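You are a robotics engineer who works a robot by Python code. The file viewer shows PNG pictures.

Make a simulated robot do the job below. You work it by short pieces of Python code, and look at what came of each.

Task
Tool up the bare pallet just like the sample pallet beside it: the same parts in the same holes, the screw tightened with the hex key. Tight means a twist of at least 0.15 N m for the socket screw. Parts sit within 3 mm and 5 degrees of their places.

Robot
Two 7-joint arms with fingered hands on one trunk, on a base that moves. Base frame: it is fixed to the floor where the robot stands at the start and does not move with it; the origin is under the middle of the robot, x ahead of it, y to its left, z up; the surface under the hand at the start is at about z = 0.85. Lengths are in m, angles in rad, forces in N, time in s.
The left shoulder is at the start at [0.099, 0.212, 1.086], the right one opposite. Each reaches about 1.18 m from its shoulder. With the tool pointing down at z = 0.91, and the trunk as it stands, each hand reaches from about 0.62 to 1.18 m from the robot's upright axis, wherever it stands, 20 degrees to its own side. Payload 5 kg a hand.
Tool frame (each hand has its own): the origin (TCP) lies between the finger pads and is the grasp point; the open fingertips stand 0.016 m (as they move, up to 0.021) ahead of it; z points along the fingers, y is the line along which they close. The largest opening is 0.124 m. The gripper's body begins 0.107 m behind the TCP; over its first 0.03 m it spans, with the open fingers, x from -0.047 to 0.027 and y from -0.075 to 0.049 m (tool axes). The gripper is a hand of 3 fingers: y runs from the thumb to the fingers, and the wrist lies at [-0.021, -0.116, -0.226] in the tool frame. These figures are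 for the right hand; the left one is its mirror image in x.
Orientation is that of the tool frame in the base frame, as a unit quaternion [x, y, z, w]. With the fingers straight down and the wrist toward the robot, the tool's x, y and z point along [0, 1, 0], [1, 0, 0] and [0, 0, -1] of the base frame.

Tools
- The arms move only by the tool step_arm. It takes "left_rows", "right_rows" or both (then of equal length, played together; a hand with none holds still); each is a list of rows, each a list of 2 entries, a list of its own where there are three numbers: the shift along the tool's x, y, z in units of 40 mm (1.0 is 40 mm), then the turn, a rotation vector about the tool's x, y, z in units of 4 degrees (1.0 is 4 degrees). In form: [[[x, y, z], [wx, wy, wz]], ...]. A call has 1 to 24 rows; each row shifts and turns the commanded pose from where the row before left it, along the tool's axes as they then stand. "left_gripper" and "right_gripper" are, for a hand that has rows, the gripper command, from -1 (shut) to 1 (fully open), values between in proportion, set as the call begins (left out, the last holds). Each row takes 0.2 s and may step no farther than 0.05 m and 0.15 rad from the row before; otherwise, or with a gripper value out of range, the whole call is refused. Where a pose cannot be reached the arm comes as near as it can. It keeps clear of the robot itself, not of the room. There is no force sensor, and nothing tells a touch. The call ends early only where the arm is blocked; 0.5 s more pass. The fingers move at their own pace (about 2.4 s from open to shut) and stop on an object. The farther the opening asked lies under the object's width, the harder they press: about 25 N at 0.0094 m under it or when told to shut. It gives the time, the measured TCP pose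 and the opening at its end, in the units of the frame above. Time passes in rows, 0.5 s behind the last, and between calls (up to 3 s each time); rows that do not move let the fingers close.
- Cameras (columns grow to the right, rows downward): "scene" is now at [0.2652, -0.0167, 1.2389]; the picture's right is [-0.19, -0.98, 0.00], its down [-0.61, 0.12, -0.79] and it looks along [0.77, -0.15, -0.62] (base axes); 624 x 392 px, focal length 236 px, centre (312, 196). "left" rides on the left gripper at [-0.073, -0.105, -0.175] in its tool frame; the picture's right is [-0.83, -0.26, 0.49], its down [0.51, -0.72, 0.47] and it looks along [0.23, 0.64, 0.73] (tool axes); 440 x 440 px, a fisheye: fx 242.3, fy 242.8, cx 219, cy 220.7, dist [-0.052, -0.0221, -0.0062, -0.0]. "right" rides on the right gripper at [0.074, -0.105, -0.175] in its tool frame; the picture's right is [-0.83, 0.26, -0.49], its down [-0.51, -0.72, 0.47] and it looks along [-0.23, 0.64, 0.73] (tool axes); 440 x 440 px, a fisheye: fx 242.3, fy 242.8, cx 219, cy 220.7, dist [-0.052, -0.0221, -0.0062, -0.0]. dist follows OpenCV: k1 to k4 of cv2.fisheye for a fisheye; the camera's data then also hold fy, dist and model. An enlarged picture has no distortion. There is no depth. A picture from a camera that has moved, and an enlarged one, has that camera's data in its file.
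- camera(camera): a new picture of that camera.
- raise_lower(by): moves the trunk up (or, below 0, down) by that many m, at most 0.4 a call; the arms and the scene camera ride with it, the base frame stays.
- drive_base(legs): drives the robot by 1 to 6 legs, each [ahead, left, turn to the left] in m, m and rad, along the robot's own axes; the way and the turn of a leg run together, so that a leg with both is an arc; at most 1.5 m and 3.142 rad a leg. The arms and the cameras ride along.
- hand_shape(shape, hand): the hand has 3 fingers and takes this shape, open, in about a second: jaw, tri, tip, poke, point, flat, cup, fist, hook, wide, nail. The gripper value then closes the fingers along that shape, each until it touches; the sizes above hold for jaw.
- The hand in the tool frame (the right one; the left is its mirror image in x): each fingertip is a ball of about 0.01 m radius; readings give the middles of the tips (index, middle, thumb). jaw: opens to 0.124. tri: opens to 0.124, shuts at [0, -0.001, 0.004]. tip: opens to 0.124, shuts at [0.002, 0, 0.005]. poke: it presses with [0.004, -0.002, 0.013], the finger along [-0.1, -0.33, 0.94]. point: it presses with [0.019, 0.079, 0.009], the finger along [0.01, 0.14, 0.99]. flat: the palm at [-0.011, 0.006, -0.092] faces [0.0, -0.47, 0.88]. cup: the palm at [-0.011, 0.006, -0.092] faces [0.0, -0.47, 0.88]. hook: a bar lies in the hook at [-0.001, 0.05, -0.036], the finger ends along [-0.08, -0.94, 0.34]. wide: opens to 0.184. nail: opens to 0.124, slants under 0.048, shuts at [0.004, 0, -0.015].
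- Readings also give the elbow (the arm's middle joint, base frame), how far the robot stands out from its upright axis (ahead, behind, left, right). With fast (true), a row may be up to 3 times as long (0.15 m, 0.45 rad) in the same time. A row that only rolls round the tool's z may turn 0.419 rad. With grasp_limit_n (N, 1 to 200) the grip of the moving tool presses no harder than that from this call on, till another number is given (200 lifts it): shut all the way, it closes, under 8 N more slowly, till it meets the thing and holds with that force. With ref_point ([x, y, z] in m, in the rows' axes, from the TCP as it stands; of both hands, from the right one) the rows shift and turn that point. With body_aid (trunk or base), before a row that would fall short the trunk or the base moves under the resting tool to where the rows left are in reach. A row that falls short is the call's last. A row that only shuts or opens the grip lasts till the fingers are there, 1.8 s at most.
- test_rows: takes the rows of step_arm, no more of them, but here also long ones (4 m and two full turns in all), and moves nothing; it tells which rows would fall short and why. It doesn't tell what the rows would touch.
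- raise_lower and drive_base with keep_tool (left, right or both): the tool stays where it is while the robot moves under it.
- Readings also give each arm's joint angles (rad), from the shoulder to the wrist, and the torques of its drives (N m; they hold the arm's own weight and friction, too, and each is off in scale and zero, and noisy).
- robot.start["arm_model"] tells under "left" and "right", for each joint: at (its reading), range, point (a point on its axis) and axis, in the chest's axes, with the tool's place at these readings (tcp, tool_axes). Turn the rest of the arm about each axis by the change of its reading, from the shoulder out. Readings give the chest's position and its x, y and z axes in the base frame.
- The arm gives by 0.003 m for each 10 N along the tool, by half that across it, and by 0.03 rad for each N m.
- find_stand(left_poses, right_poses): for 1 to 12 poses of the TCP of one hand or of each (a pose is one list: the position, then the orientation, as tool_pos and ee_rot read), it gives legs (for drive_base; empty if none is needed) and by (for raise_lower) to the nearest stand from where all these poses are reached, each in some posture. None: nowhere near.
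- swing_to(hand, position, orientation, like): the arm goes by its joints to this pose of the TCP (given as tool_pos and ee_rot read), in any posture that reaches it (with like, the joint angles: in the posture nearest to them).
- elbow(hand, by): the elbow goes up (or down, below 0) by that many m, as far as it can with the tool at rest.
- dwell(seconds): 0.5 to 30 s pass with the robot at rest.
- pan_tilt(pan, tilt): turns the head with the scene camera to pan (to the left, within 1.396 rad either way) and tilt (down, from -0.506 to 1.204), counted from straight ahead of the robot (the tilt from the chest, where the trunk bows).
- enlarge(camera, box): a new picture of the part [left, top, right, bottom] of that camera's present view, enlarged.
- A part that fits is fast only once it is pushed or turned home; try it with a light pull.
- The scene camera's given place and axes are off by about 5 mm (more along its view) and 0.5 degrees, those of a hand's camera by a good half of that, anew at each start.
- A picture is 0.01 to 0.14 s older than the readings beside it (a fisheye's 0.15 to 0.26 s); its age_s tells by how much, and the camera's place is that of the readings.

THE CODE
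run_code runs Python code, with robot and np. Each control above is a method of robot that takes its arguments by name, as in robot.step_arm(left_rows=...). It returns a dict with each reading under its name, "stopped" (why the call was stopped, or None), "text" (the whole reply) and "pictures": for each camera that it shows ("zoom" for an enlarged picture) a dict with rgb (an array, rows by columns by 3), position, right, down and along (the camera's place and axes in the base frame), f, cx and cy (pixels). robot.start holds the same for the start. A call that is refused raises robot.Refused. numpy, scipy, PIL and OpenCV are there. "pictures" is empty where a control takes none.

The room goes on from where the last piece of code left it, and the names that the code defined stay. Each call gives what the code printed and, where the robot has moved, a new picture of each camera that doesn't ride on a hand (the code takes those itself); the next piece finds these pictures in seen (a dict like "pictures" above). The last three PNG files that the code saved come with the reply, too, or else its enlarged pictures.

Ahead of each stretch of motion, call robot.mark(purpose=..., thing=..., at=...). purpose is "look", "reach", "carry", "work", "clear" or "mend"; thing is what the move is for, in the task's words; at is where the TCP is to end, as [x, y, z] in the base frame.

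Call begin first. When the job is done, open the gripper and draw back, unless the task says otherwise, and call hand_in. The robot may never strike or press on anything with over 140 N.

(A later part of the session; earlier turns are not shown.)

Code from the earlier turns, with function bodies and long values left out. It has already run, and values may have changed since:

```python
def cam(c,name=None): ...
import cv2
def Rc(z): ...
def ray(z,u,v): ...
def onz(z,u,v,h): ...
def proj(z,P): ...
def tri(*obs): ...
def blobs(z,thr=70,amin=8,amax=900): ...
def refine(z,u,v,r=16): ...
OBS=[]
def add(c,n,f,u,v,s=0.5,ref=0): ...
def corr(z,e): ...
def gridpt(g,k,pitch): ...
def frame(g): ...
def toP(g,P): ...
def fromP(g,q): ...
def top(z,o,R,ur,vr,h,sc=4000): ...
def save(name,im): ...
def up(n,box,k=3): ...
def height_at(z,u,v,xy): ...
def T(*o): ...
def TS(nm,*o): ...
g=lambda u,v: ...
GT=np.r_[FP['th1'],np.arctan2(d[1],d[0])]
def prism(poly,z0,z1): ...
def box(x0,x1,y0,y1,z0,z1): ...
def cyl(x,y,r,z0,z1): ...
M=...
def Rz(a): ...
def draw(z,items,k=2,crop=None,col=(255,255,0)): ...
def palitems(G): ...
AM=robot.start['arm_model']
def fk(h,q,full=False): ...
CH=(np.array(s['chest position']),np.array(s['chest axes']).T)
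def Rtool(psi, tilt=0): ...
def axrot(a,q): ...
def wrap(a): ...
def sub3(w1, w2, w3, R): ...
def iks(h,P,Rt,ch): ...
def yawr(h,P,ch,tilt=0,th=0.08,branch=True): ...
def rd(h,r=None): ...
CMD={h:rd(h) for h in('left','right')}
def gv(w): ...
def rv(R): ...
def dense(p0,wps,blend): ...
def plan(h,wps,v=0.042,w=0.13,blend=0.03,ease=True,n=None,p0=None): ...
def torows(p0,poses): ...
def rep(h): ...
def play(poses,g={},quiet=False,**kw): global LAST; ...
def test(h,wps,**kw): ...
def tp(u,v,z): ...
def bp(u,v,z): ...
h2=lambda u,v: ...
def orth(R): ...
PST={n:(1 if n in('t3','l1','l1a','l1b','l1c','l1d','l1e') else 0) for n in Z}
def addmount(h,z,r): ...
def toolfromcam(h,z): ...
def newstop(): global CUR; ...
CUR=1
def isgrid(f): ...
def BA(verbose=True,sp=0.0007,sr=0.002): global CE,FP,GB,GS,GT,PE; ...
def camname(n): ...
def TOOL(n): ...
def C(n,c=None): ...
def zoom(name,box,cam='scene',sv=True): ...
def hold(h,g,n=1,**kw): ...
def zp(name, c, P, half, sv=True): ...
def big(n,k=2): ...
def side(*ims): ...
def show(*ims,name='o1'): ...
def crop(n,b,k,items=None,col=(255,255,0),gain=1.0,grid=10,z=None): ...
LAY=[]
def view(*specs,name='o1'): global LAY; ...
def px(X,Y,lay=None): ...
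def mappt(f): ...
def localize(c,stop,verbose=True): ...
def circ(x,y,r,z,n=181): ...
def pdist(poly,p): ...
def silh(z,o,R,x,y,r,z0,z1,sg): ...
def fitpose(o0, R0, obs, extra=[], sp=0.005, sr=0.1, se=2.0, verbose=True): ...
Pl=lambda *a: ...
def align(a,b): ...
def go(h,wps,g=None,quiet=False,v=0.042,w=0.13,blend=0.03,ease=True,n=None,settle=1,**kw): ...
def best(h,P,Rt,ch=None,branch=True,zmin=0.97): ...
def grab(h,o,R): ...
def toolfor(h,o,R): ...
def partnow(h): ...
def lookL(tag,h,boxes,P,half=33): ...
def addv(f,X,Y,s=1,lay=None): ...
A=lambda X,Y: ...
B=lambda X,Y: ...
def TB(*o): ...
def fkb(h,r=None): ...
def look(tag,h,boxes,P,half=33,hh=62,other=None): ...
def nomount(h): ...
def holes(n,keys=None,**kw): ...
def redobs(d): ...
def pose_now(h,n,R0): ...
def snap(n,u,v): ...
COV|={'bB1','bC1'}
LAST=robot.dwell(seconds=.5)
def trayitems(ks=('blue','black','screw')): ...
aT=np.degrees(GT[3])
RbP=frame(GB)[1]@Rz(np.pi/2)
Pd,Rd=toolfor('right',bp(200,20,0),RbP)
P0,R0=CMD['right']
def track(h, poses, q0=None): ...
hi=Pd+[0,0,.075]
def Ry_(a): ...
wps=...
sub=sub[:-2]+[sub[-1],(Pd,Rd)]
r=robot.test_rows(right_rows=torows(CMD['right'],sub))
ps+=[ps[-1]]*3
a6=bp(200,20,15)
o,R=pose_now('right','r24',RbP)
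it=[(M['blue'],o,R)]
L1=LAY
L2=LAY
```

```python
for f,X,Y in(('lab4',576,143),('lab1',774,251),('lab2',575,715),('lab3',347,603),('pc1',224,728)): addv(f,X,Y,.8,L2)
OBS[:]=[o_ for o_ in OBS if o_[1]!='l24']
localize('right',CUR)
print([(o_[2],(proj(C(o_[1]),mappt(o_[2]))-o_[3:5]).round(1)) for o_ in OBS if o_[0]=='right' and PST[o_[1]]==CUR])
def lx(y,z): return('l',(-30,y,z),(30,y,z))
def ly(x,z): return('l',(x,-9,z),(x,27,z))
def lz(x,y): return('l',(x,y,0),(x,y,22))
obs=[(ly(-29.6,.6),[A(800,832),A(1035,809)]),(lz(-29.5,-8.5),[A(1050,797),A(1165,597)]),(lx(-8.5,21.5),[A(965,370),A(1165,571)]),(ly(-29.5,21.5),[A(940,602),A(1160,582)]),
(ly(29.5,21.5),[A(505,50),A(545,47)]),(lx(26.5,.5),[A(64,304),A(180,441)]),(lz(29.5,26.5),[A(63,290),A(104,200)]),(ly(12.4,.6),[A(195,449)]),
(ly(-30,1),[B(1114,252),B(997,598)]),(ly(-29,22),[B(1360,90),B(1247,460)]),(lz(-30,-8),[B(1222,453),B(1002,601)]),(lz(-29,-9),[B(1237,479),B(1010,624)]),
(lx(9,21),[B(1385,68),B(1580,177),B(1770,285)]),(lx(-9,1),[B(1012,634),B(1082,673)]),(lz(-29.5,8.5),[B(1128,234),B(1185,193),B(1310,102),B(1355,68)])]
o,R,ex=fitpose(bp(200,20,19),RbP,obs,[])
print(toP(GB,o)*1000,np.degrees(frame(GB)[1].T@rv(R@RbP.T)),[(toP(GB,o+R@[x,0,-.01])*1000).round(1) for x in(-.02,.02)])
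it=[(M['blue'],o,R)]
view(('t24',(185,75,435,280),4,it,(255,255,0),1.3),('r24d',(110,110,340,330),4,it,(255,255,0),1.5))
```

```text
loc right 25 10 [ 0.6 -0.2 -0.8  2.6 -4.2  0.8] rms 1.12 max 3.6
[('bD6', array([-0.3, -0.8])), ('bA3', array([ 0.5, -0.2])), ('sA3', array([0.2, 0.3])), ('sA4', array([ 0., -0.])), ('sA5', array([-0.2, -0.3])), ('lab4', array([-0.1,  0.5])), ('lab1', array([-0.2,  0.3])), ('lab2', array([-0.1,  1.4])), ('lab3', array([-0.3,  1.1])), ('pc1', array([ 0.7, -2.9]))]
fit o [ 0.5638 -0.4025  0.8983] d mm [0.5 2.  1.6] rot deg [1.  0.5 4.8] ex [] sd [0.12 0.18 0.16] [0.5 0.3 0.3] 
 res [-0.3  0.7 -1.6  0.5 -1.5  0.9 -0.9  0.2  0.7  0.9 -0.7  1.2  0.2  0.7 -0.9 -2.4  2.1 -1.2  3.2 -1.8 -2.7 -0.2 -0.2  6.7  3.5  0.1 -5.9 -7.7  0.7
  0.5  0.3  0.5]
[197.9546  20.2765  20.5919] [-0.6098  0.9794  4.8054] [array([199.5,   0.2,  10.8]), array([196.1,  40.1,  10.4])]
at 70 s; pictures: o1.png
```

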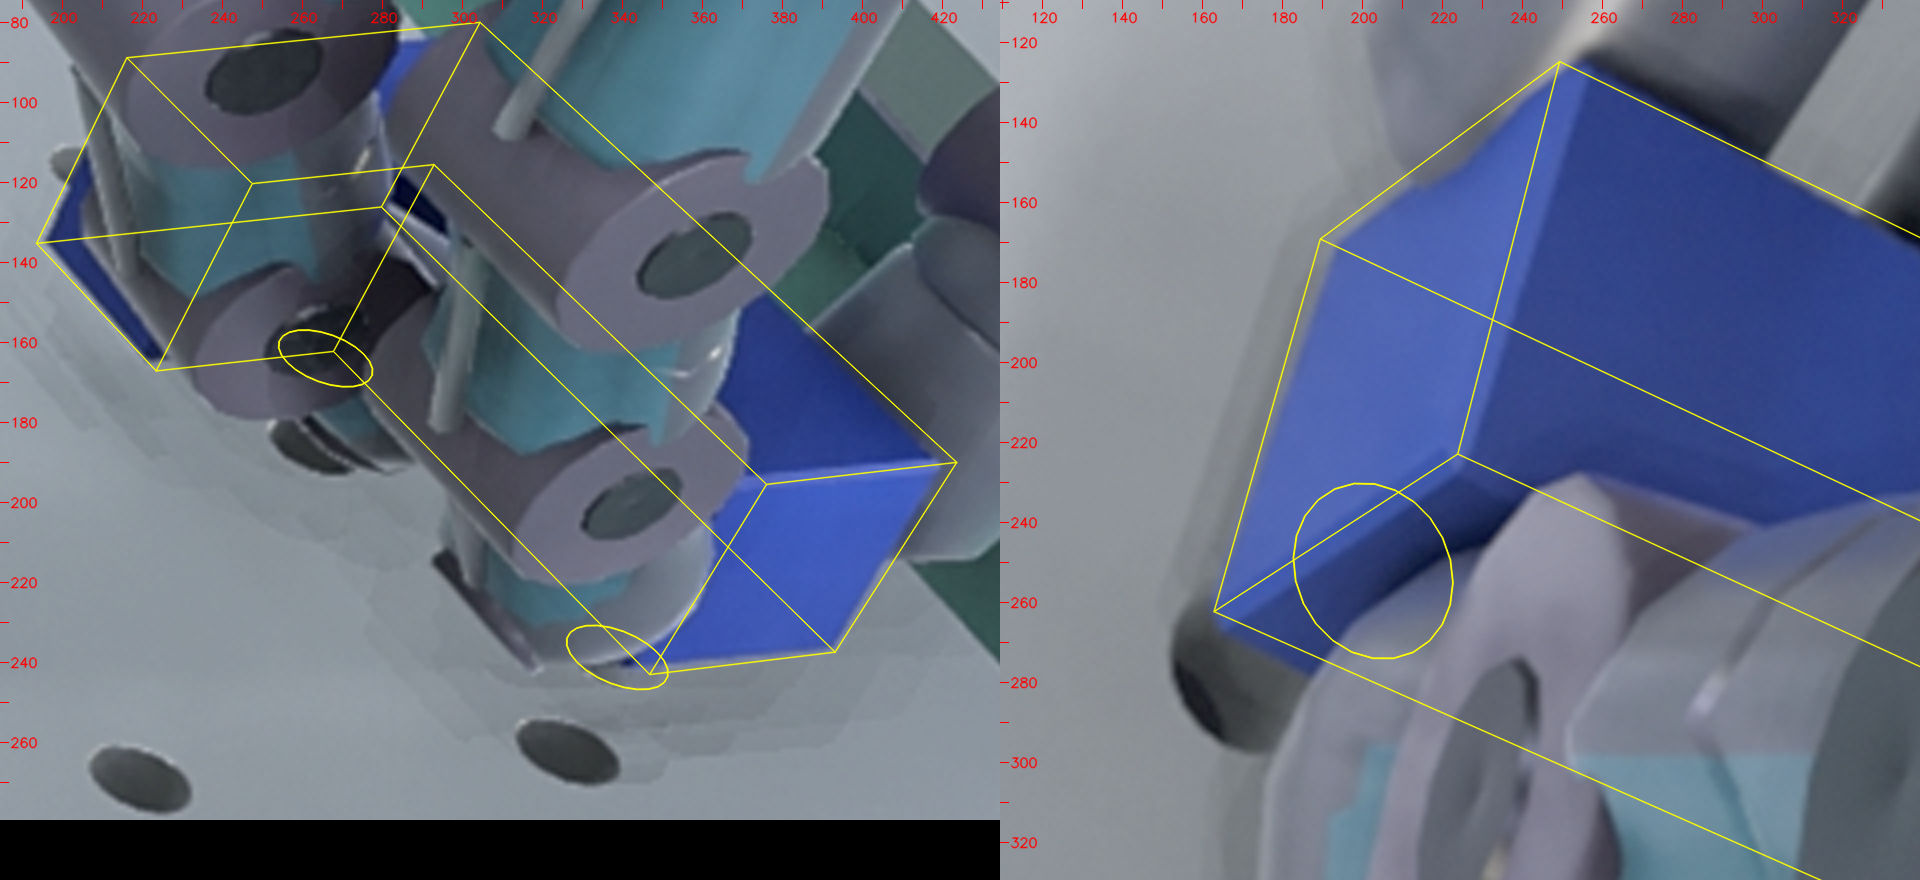

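```python
LA,LB=L1,L2
view(('t2',(335,20,535,145),5,None,None,1.5),('l22',(200,185,315,330),7,None,None,1.5));L3=LAY
view(('lt2',(115,0,290,145),6,None,None,1.5),('r22',(150,140,310,260),5,None,None,1.5),name='o2');L4=LAY
```

```text
at 70 s; pictures: o1.png, o2.png
```

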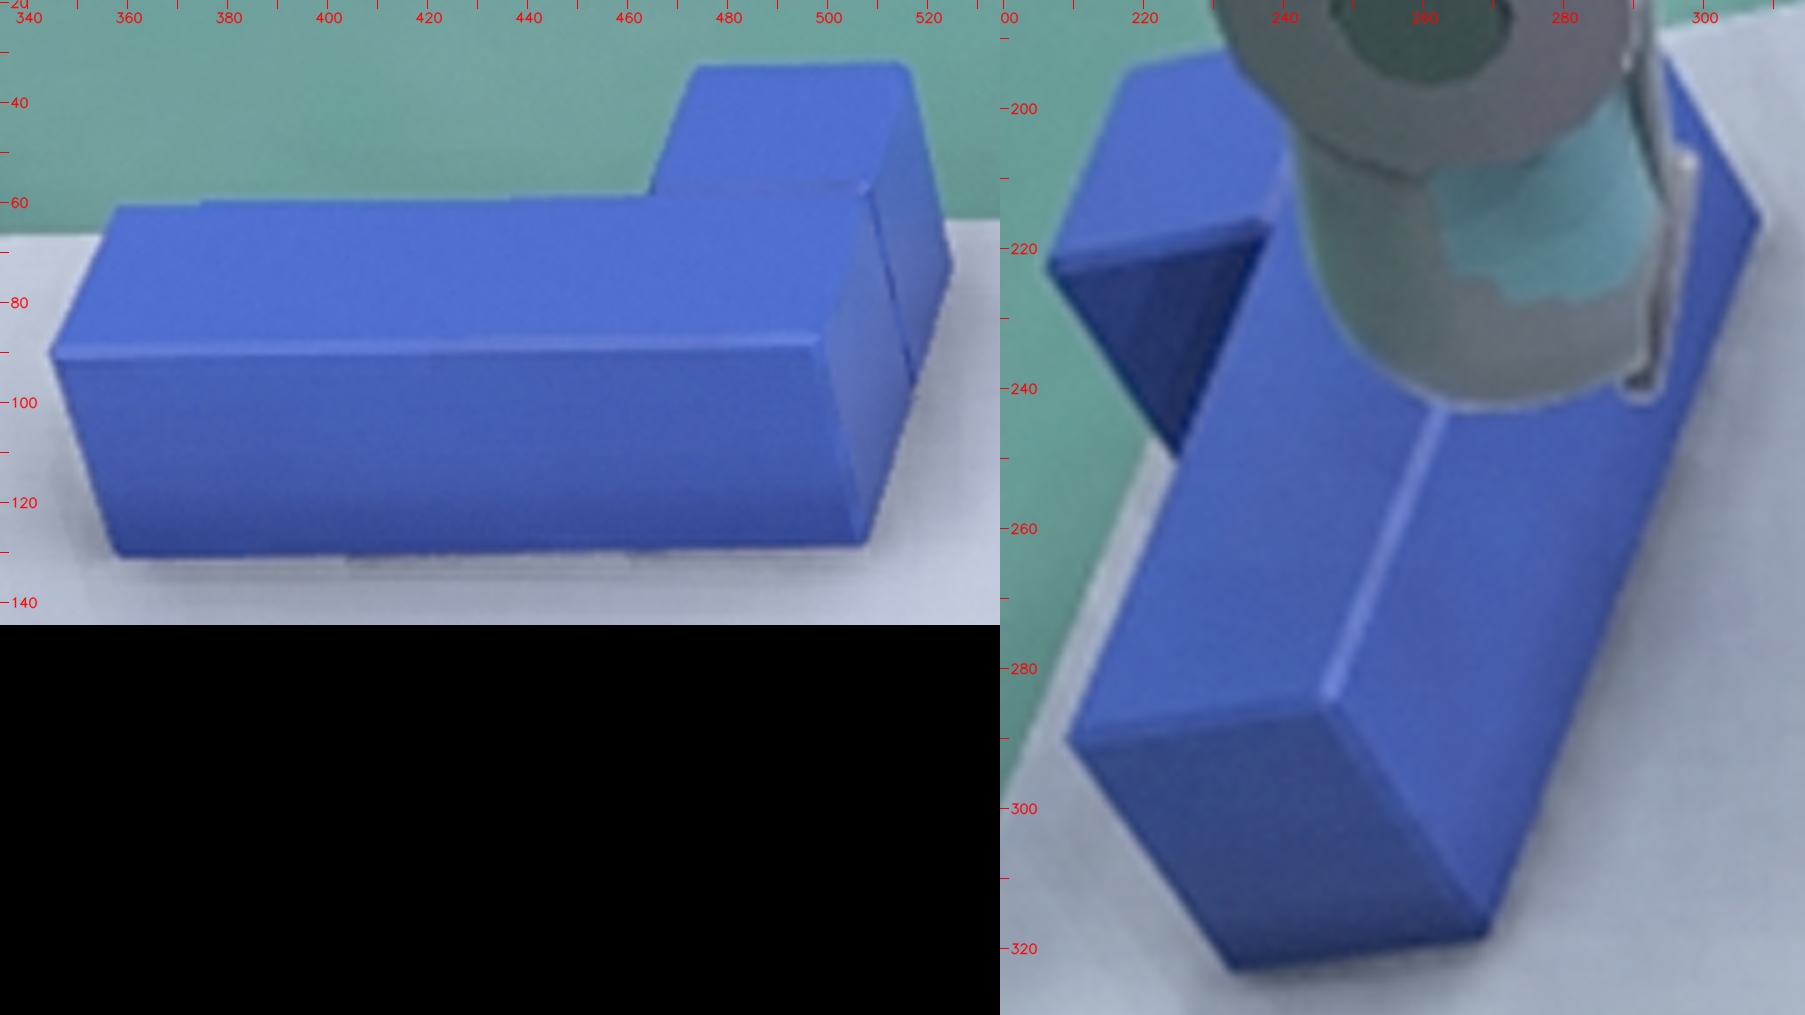

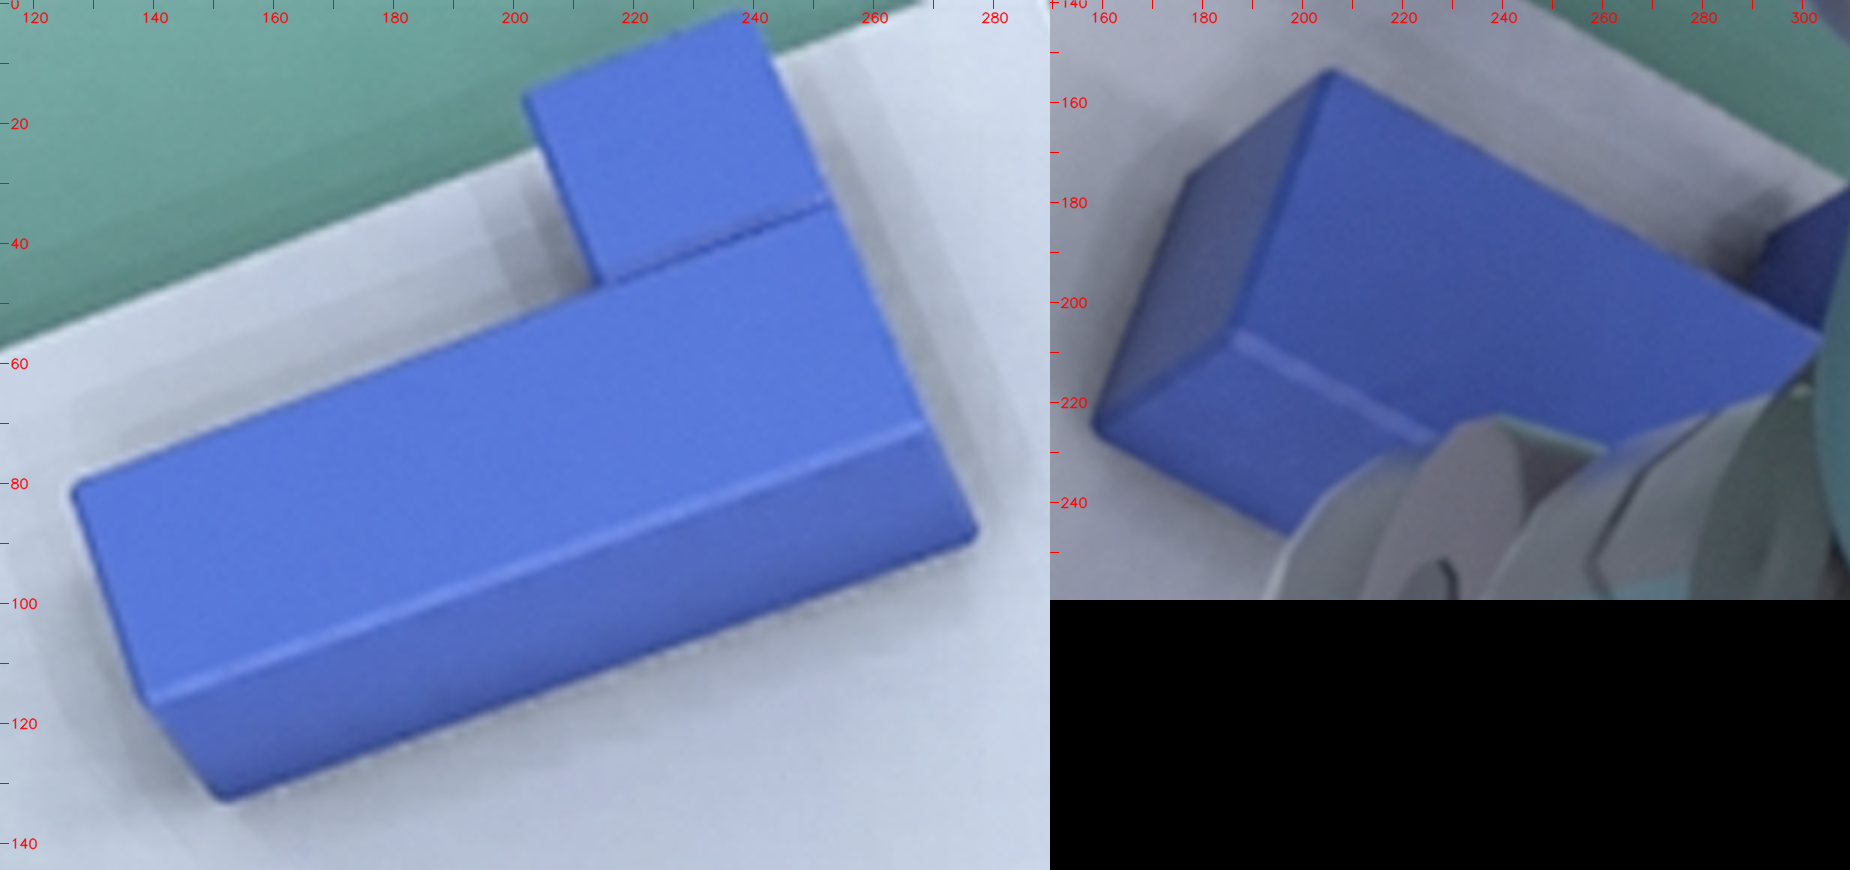

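```python
A3=lambda X,Y:px(X,Y,L3);A4=lambda X,Y:px(X,Y,L4)
c0=np.array([-20.2,110.1,0])
for k,ob in {'x- y- top':[A3(56,354),A3(1327,697),A4(150,704),A4(1235,340)],'x- y+ top':[A3(117,207),A3(1072,741),A4(76,490),A4(1331,74)],'x- y- bot':[A3(119,555),A3(1485,933),A4(222,797),A4(1096,430)],
 'x+ y- top':[A3(818,341),A4(921,424)],'x+ y- bot':[A3(862,543),A3(1760,220),A4(976,537)],'x- y+ bot':[A3(1233,970),A4(1187,178)],'stub in':[A3(697,67),A3(1050,267),A4(526,95)],'stub out':[A3(903,65),A3(1128,72),A4(743,14)]}.items():
    P,e=T(*ob);print(k,(toP(GT,P)*1000-c0).round(1),e)
```

```text
x- y- top [-29.1  -9.6  21.7] [0.0001, 0.0003, 0.0001, 0.0001]
x- y+ top [-29.4   9.2  21.8] [0.0002, 0.0001, 0.0002, 0.0001]
x- y- bot [-29.3  -9.4   1.1] [0.0001, 0.0, 0.0002, 0.0001]
x+ y- top [29.6 -9.1 21.2] [0.0, 0.0]
x+ y- bot [29.5 -9.4  0.9] [0.0001, 0.0001, 0.0001]
x- y+ bot [-29.9   9.    1.4] [0.0, 0.0]
stub in [12.6 27.4 21.8] [0.0001, 0.0001, 0.0001]
stub out [29.4 27.5 21.8] [0.0001, 0.0001, 0.0001]
at 70 s; pictures: none, as the robot has not moved
```

```python
L1,L2=LA,LB
M['blue']=prism([(-30,-10),(30,-10),(30,28),(12,28),(12,10),(-30,10)],0,22)+cyl(-20,0,4,-9,-9)+cyl(20,0,4,-9,-9)
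lab=[o_ for o_ in OBS if o_[2] in('lab1','lab2','lab3','lab4') and o_[0]=='scene']
for h in(0,.0003,.0006,.001):
    for o_ in lab: FP[o_[2]]=onz(C('t24'),o_[3],o_[4],GB[2]+h)
    print(h,end=' ');localize('right',CUR)
def blueobs(A,B):
  return [(ly(-29.6,.6),[A(800,832),A(1035,809)]),(lz(-29.5,-9.5),[A(1050,797),A(1165,597)]),(lx(-9.5,21.5),[A(965,370),A(1165,571)]),(ly(-29.5,21.5),[A(940,602),A(1160,582)]),
(ly(29.5,21.5),[A(505,50),A(545,47)]),(lx(27.5,.5),[A(64,304),A(180,441)]),(lz(29.5,27.5),[A(63,290),A(104,200)]),(ly(12.4,.6),[A(195,449)]),
(ly(-30,1),[B(1114,252),B(997,598)]),(ly(-29,22),[B(1360,90),B(1247,460)]),(lz(-30,-9),[B(1222,453),B(1002,601)]),(lz(-29,-10),[B(1237,479),B(1010,624)]),
(lx(10,21),[B(1385,68),B(1580,177),B(1770,285)]),(lx(-10,1),[B(1012,634),B(1082,673)]),(lz(-29.5,9.5),[B(1128,234),B(1185,193),B(1310,102),B(1355,68)])]
for h in(0.0003,.0006,.001):
    for o_ in lab: FP[o_[2]]=onz(C('t24'),o_[3],o_[4],GB[2]+h)
    localize('right',CUR,False)
    o,R,ex=fitpose(bp(200,20,19),RbP,blueobs(A,B),[])
    print(toP(GB,o)*1000,np.degrees(frame(GB)[1].T@rv(R@RbP.T)),[(toP(GB,o+R@[x,0,-.01])*1000).round(1) for x in(-.02,.02)])
```

```text
0 loc right 25 10 [ 0.6 -0.2 -0.8  2.6 -4.2  0.8] rms 1.12 max 3.6
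0.0003 loc right 25 10 [ 0.5  0.1 -0.6  0.8 -2.9 -0.4] rms 0.6 max 1.4
0.0006 loc right 25 10 [ 0.4  0.3 -0.4 -0.3 -1.6 -1.1] rms 0.49 max 1.2
0.001 loc right 25 10 [ 0.3  0.6  0.  -1.9 -0.  -2.4] rms 1.15 max 3.4
fit o [ 0.564  -0.4036  0.8977] d mm [0.6 1.  1. ] rot deg [-0.3  0.8  1.8] ex [] sd [0.07 0.13 0.1 ] [0.4 0.2 0.2] 
 res [-0.1 -0.3  0.1  1.2  0.   0.4 -0.6 -0.7 -0.2 -0.1 -0.2  0.2  0.   0.  -0.   0.   0.3  1.4  1.4 -1.2 -0.9  0.3  1.6  1.2  0.8 -0.  -0.6 -1.4  0.6
  0.1 -0.7 -0.7]
[198.9734  20.5152  20.0469] [-0.7703 -0.3525  1.7783] [array([199.7,   0.4,  10.3]), array([198.4,  40.4,   9.8])]
fit o [ 0.5639 -0.4034  0.8979] d mm [0.5 1.1 1.2] rot deg [-0.4  0.9  1.7] ex [] sd [0.07 0.13 0.1 ] [0.4 0.2 0.2] 
 res [ 0.  -0.2  0.   1.   0.1  0.4 -0.4 -0.5 -0.1 -0.  -0.3  0.1 -0.1 -0.1  0.  -0.1  0.2  1.2  1.2 -1.3 -0.9  0.2  1.6  1.3  0.9  0.1 -0.5 -1.3  0.6
  0.1 -0.7 -0.8]
[198.8281  20.3954  20.208 ] [-0.8387 -0.4526  1.7007] [array([199.5,   0.3,  10.5]), array([198.3,  40.2,   9.9])]
fit o [ 0.5637 -0.4032  0.8982] d mm [0.3 1.4 1.5] rot deg [-0.5  1.   1.6] ex [] sd [0.07 0.13 0.1 ] [0.4 0.2 0.2] 
 res [ 0.2 -0.1 -0.1  0.8  0.1  0.5 -0.2 -0.2  0.   0.1 -0.3 -0.  -0.2 -0.3  0.1 -0.2  0.   1.1  1.  -1.4 -1.   0.1  1.5  1.5  1.1  0.4 -0.4 -1.2  0.6
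  0.1 -0.7 -0.8]
[198.5809  20.1855  20.4656] [-0.9169 -0.5808  1.581 ] [array([199.2,   0. ,  10.8]), array([198.1,  40. ,  10.1])]
at 70 s; pictures: none, as the robot has not moved
```

```python
for o_ in lab: FP[o_[2]]=onz(C('t24'),o_[3],o_[4],GB[2]+.0005)
localize('right',CUR,False)
o,R,ex=fitpose(bp(200,20,19),RbP,blueobs(A,B),[],verbose=False)
CMD['right']=TOOL('r24');grab('right',o,R)
robot.mark(purpose='carry',thing='blue stop',at=toolfor('right',bp(200,20,0),RbP)[0].tolist())
play({'right':[toolfor('right',bp(200,20,z),RbP) for z in(17,14,12.3,12.3,12.3)]});newstop()
def corner(n,f,r=7,sig=.6):
    z=C(n);p=proj(z,mappt(f));H,W=z['rgb'].shape[:2]
    if not(r+3<p[0]<W-r-3 and r+3<p[1]<H-r-3): return
    g=cv2.cvtColor(z['rgb'],cv2.COLOR_RGB2GRAY)
    q=cv2.cornerSubPix(g,np.array([[p]],np.float32),(r,r),(-1,-1),(3,50,.01))[0,0]
    if 1e-3<np.linalg.norm(q-p)<r: add(camname(n),n,f,float(q[0]),float(q[1]),sig);return np.round(q-p,1)
def lookblue(tag):
    look(tag,'right',[[130,120,250,240]],a6)
    zoom('r'+tag+'c',[130,225,230,325],'right',False);zoom('r'+tag+'d',[170,230,245,305],'right',False);zoom('r'+tag+'e',[215,385,305,440],'right',False)
    holes('r'+tag+'e',keys=['sA3','sA4','sA5']);localize('right',CUR,False)
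    print([corner('r'+tag+'c',f) for f in('lab1','lab2','lab3','lab4','pc1')]);localize('right',CUR)
    o,R=pose_now('right','r'+tag,RbP);it=[(M['blue'],o,R)]
    view(('t'+tag,(180,85,430,290),4,it,(255,255,0),1.3),('r'+tag+'d',(110,110,340,330),4,it,(255,255,0),1.5))
lookblue('25')
```

```text
right t 71.0 pos [ 0.5453 -0.4002  0.9073] err mm [-1.6  0.9 -0.5] rot err deg [-0.09 -0.1  -0.18] w 0.0121 stop None
  tips [[0.0083, 0.014, 0.0059], [-0.0143, 0.015, 0.0046], [0.0013, -0.0199, 0.0029]] q [2.555, 1.555, -1.824, 2.033, -0.986, 1.278, 2.126] tau [17.59, -10.41, 16.75, 0.35, 1.17, -0.82, 0.08] elb [0.1413, -0.6899, 1.094] chest [0.0829, -0.0003, 1.0983]
r25 ['bD6']
r25a ['bA3']
t25 ['bA4', 'bA5', 'bB4', 'bB5', 'bC5', 'bD6']
loc right 26 2 [ 0.1  0.  -0.3 -0.2  0.1 -0.1] rms 0.09 max 0.1
loc scene 26 6 [-0. -0. -0. -0.  0. -0.] rms 0.04 max 0.1
tool vs cmd [-0.1  0.8  0.3] [-0.21 -0.18 -0.24]
r25e ['sA3', 'sA4', 'sA5']
[array([0.7, 0.5]), array([ 0.2, -0.9]), array([ 0.5, -0.9]), array([ 0.9, -0. ]), None]
loc right 26 9 [ 0.1 -0.1 -0.6  2.6 -0.9  1.2] rms 0.49 max 1.3
part [199.3  20.   12.3] rot(u,v,z) [ 0.24 -0.02 -0.17]
at 71 s; pictures: scene, o1.png
```

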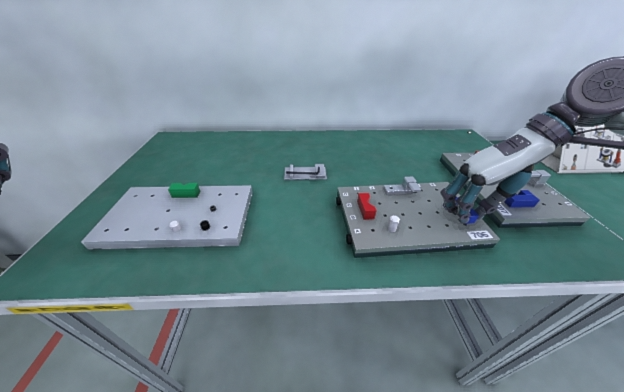

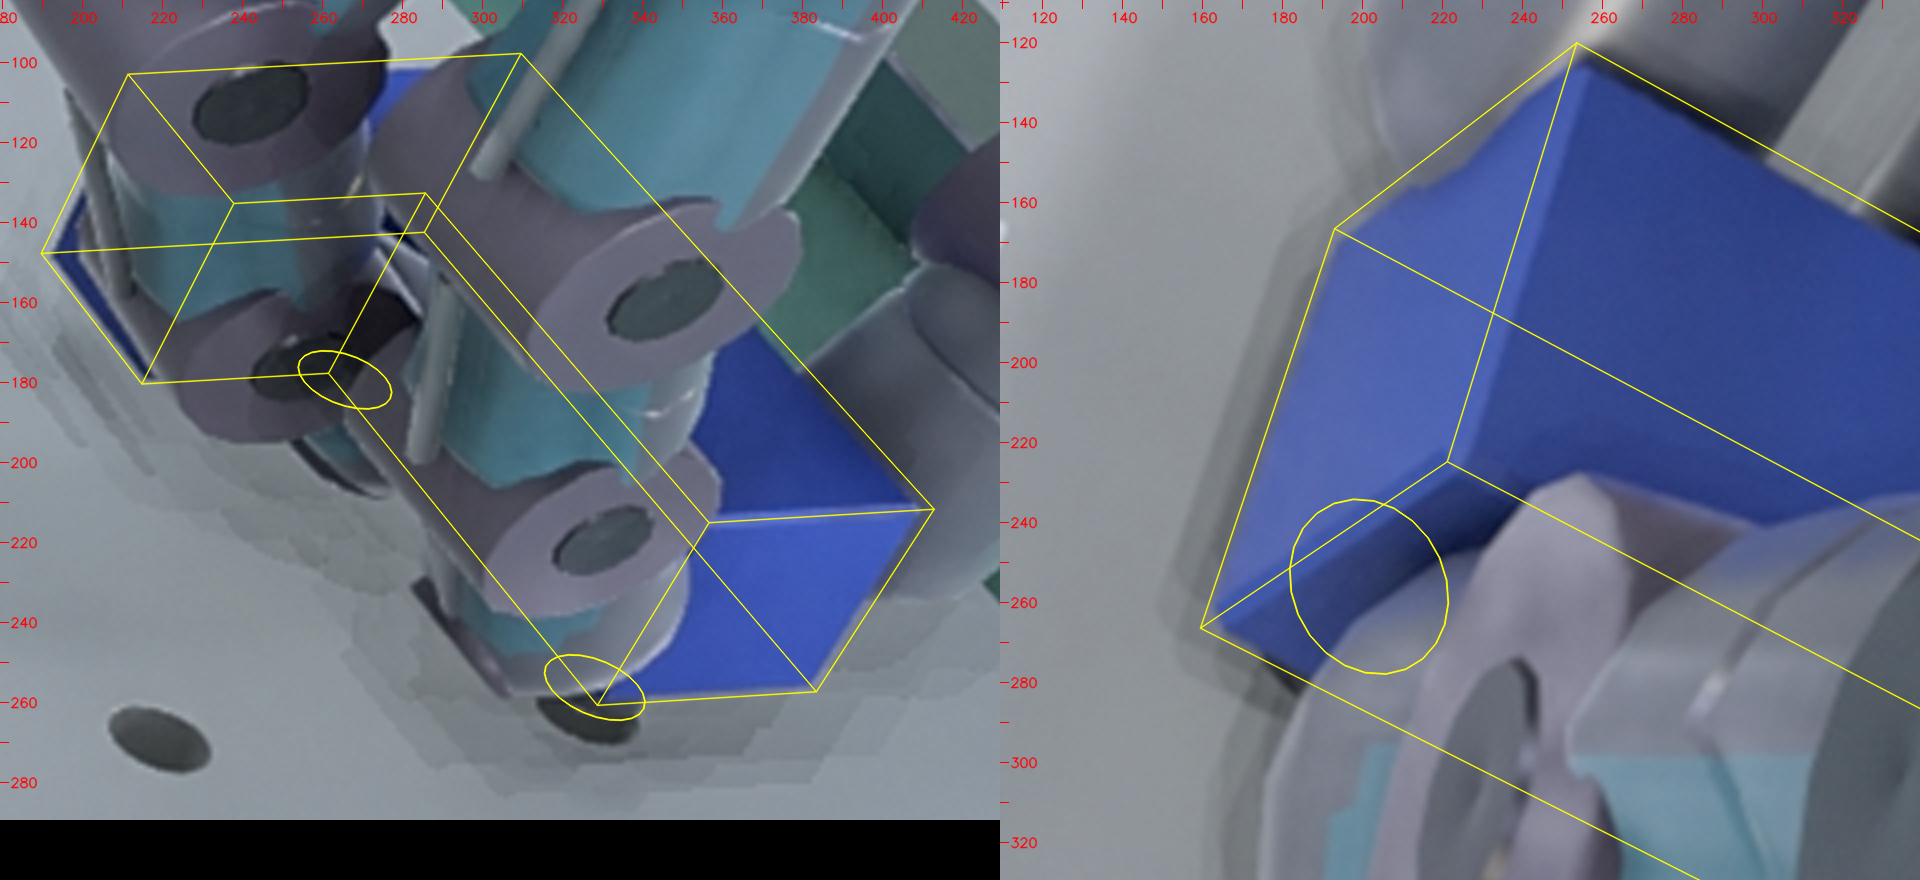

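```python
CMD['right']=TOOL('r25')
play({'right':[toolfor('right',bp(199.9,20,z),RbP) for z in(11.5,10.5,9.3,8,6.5,6.5,6.5)]});newstop()
lookblue('26')
```

```text
right t 72.5 pos [ 0.5461 -0.4012  0.9014] err mm [-0.8 -0.2 -0.6] rot err deg [-0.09 -0.1  -0.06] w 0.0121 stop None
  tips [[0.0083, 0.014, 0.0059], [-0.0143, 0.015, 0.0046], [0.0013, -0.0199, 0.0029]] q [2.545, 1.557, -1.827, 2.032, -0.988, 1.271, 2.117] tau [17.18, -10.74, 17.23, -0.33, 1.16, -0.7, 0.09] elb [0.1411, -0.6903, 1.0935] chest [0.0831, -0.0003, 1.0983]
r26 ['bD6']
r26a ['bA3']
t26 ['bA4', 'bA5', 'bB4', 'bB5', 'bC5', 'bD6']
loc right 27 2 [-0.2 -1.4 -0.   0.2  0.5 -1.1] rms 0.18 max 0.3
loc scene 27 6 [ 0.  0. -0.  0. -0.  0.] rms 0.06 max 0.1
tool vs cmd [ 0.5  0.2 -0. ] [-0.1  -0.19 -0.12]
r26e ['sA3', 'sA4', 'sA5']
[array([0.6, 0.8]), array([ 0., -1.]), array([ 0.3, -0.8]), array([0.8, 0.1]), None]
loc right 27 9 [-0.5 -1.6  0.1  0.9 -0.3 -1.2] rms 0.57 max 1.8
part [199.9  20.3   6.7] rot(u,v,z) [ 0.24 -0.03 -0.12]
at 73 s; pictures: scene, o1.png
```

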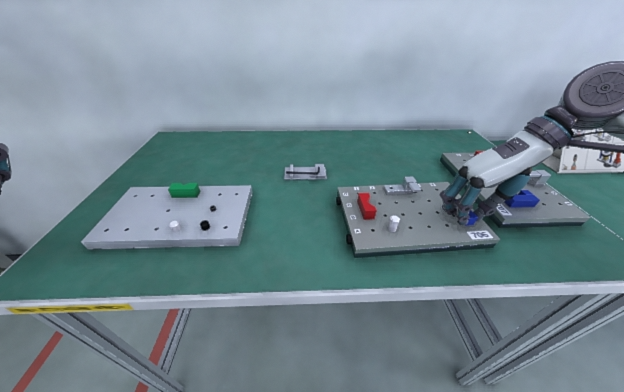

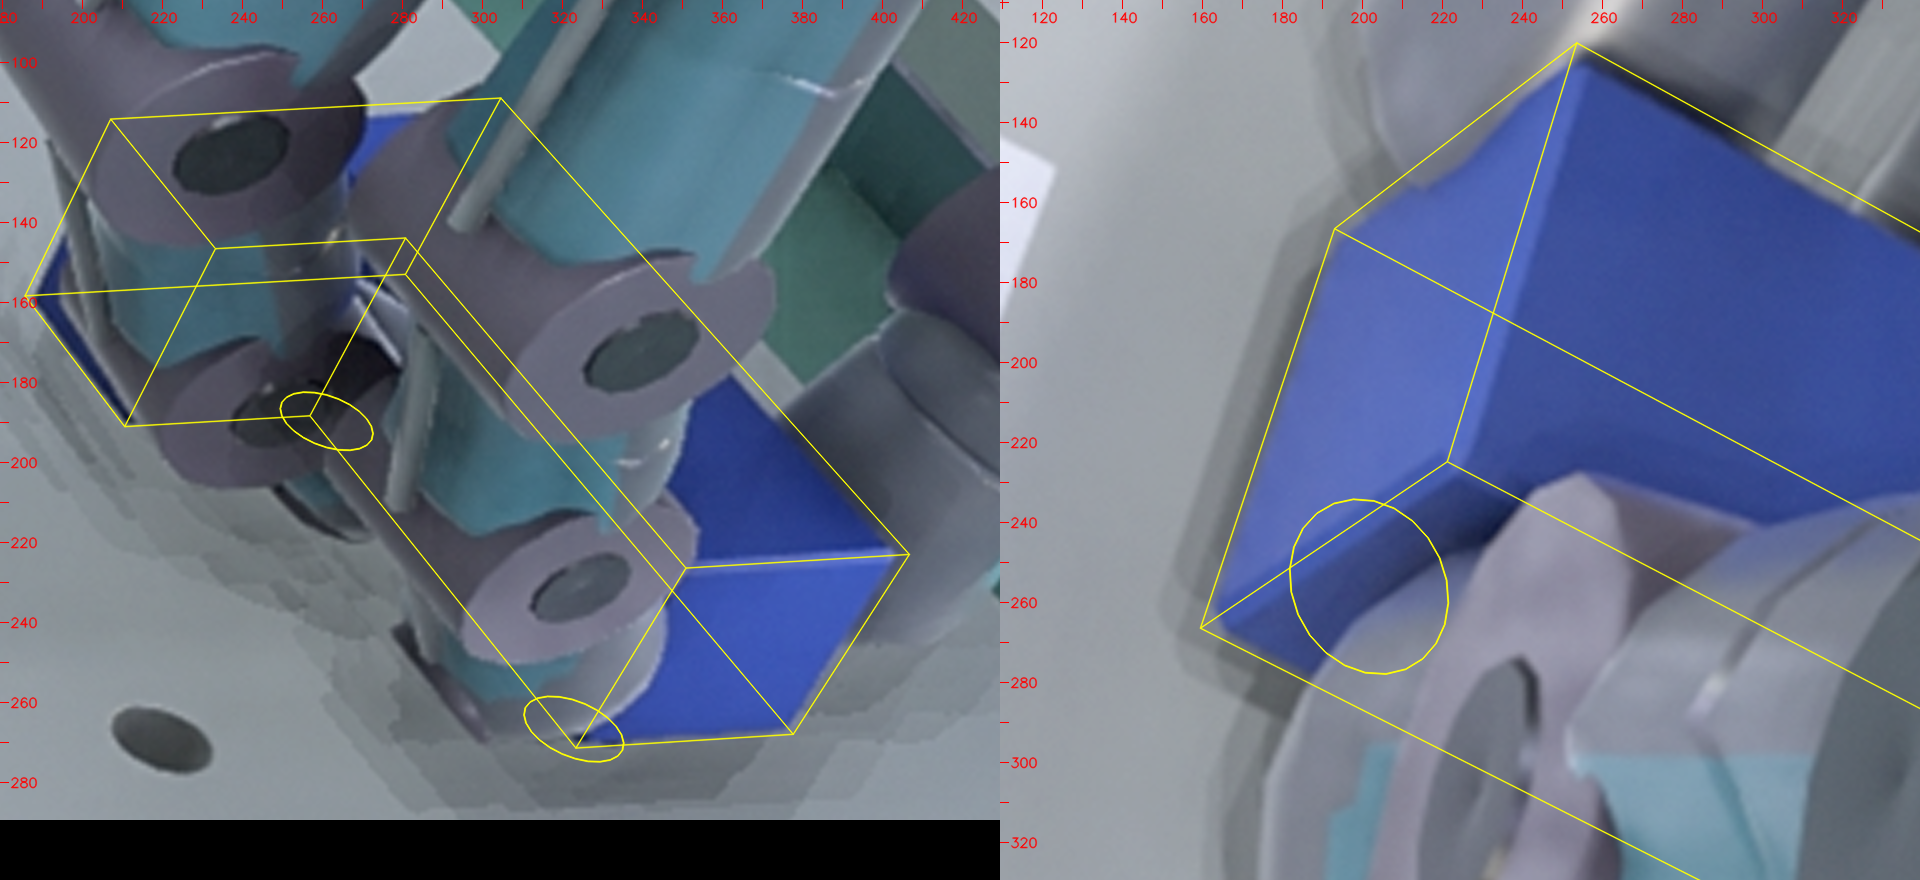

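```python
play({'right':[toolfor('right',bp(199.9,19.9,z),RbP) for z in(4,1.7,0,-1,-1)]});newstop()
zp('t27','scene',a6,33,False)
view(('t27',(170,95,420,300),4,[(M['blue'],bp(200,20,0),RbP)],(255,255,0),1.3))
P0,R0=CMD['right'];gk=tp(-40,0,16)
for psi in(-130,-115,-99,-80,-60):
    wps=[(P0+[0,0,.06],R0),((P0+gk)/2+[.03,0,.09],Rtool((psi-276)/2)),(gk+[0,0,.05],Rtool(psi)),(gk,Rtool(psi))]
    t=track('right',plan('right',wps,w=.147));print(psi,min(x[1] for x in t if x),t[-1],len(t))
```

```text
right t 73.6 pos [ 0.5466 -0.4007  0.8943] err mm [-0.2  0.3 -0.2] rot err deg [-0.1  -0.33 -0.18] w 0.0124 stop None
  tips [[0.0083, 0.014, 0.0059], [-0.0143, 0.015, 0.0046], [0.0013, -0.0199, 0.0029]] q [2.534, 1.557, -1.831, 2.033, -0.993, 1.257, 2.11] tau [15.86, -9.68, 15.9, 0.75, 1.13, -0.45, 0.14] elb [0.1411, -0.6891, 1.0894] chest [0.0827, -0.0003, 1.0984]
-130 0.13 (array([ 2.66, -0.08, -2.11,  1.41, -0.76,  1.75,  0.33]), np.float64(0.25), array([ 0.53, -0.14,  1.28])) 22
-115 0.12 (array([ 2.69, -0.1 , -2.11,  1.47, -0.87,  1.75,  0.14]), np.float64(0.25), array([ 0.53, -0.13,  1.29])) 24
-99 0.14 (array([ 2.69, -0.09, -2.06,  1.55, -1.04,  1.76, -0.04]), np.float64(0.25), array([ 0.53, -0.14,  1.29])) 26
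-80 0.11 (array([ 2.7 , -0.06, -2.03,  1.66, -1.23,  1.73, -0.25]), np.float64(0.27), array([ 0.53, -0.15,  1.3 ])) 28
-60 0.08 (array([ 2.66,  0.01, -1.95,  1.78, -1.47,  1.72, -0.47]), np.float64(0.29), array([ 0.54, -0.19,  1.28])) 30
at 74 s; pictures: scene, o1.png
```

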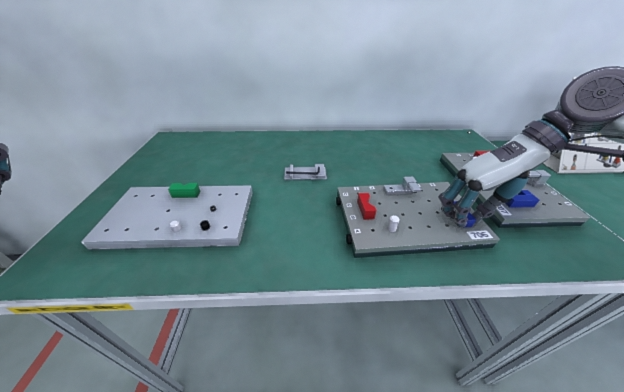

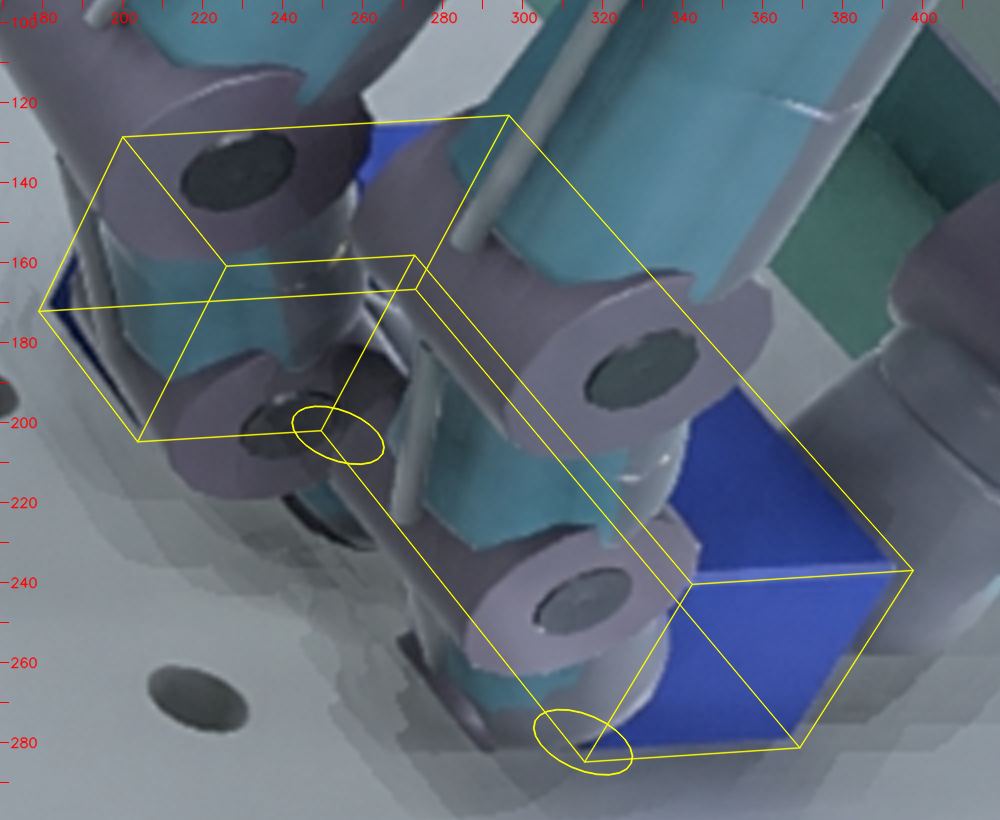

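```python
COV|={'bA6','bB6'}
robot.mark(purpose='clear',thing='blue stop',at=(P0+[0,0,.065]).tolist())
hold('right',gv(.034),quiet=True)
go('right',[(P0+[0,0,.065],R0)],v=.025,settle=0,quiet=True)
robot.mark(purpose='reach',thing='black button',at=gk.tolist())
LAST=robot.hand_shape(shape='tip',hand='right');rep('right');print(LAST['text'][-600:])
Rk=Rtool(aT-90)
wps=[(np.array([.61,-.2,.975]),Rtool(-195)),(gk+[0,-.03,.075],Rtool(aT-90-8)),(gk+[0,0,.028],Rk)]
r=test('right',wps+[(gk,Rk)],w=.147)
```

```text
right t 77.4 pos [ 0.5458 -0.401   0.958 ] err mm [-1.   0.  -1.5] rot err deg [-0.07  0.13 -0.18] w 0.11 stop None
  tips [[-0.0002, 0.0715, 0.0031], [-0.0133, -0.0043, -0.0549], [-0.0001, -0.0716, 0.0016]] q [2.567, 1.536, -1.731, 2.007, -0.944, 1.361, 2.178] tau [17.9, -11.58, 16.95, -0.64, 1.19, -0.61, 0.11] elb [0.1498, -0.6903, 1.0997] chest [0.0828, -0.0003, 1.0983]
ht_grip_width: 0.11
right_shape: tip
right_fingertips: [[-0.0002, 0.0715, 0.0031], [-0.0133, -0.0043, -0.0549], [-0.0001, -0.0716, 0.0016]]
right_joint angles: [2.567, 1.536, -1.731, 2.007, -0.944, 1.361, 2.178]
right_joint torques: [17.9, -11.58, 16.95, -0.64, 1.19, -0.61, 0.11]
right_elbow: [0.1498, -0.6903, 1.0997]
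trunk travel left (down, up): [-0.275, 0.288]
robot x, y, heading: [0.0025, 0.0018, -0.0]
stands out: [0.686, 0.297, 0.76, 0.766]
chest position: [0.0828, -0.0003, 1.0983]
chest axes: [[0.8075, 0.0, -0.5899], [0.0, 1.0, 0.0], [0.5899, 0.0, 0.8075]]
head pan, tilt: [-0.188, 0.668]
every row is in reach
right fingertips at the last pose, as now bent (base frame): [[0.628, 0.063, 0.887], [0.627, 0.139, 0.946], [0.651, 0.203, 0.888]]
at 78 s; pictures: scene
```

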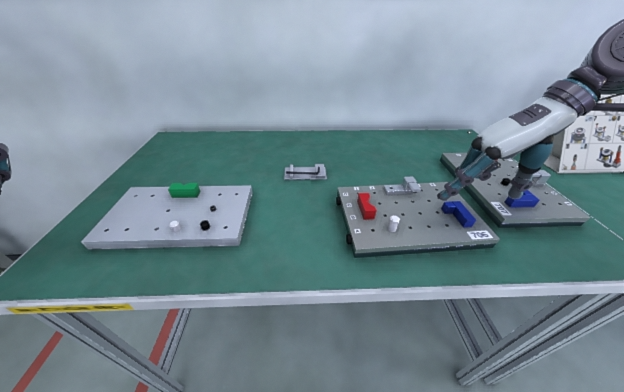

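```python
go('right',wps,g=gv(.032),w=.147,settle=2)
LAST['stopped'] or None
zp('t28','scene',gk,33,False);zp('r28','right',gk,55,False);cam('right','r28f');PST['r28f']=CUR;zp('l28','left',gk,37,False)
zp('t28p','scene',a6,33,False);holes('t28p');holes('t28',keys=['th1','th2','th3','th6','th7']);localize('scene',CUR)
view(('t28',(100,50,560,392),2,trayitems(['black','screw'])),('r28',(0,0,440,440),2,trayitems(['black','screw'])));view(('r28f',(0,0,440,440),2),('l28',(0,0,440,440),2,trayitems(['black','screw'])),name='o2')
view(('t28p',(170,95,420,300),4,[(M['blue'],bp(200,20,0),RbP)],(255,255,0),1.3),name='o3')
```

```text
right t 83.6 pos [0.6392 0.1325 0.9179] err mm [-1.  -0.1  0.8] rot err deg [ 0.12  0.11 -0.04] w 0.0318 stop None
  tips [[0.0015, 0.025, 0.0052], [-0.0122, -0.0045, -0.0574], [0.0003, -0.0259, 0.0035]] q [2.606, -0.026, -1.915, 1.536, -1.124, 1.906, 0.01] tau [39.77, 7.45, 13.74, -4.64, -0.12, 1.17, 0.18] elb [0.5411, -0.1641, 1.2638] chest [0.0827, -0.0003, 1.0986]
t28p ['bA4', 'bA5', 'bB4', 'bB5', 'bC5', 'bC6', 'bD6']
t28 ['th1', 'th2', 'th7']
loc scene 30 10 [-0. -0.  0. -0.  0.  0.] rms 0.19 max 0.7
at 84 s; pictures: scene, o1.png, o2.png, o3.png
```

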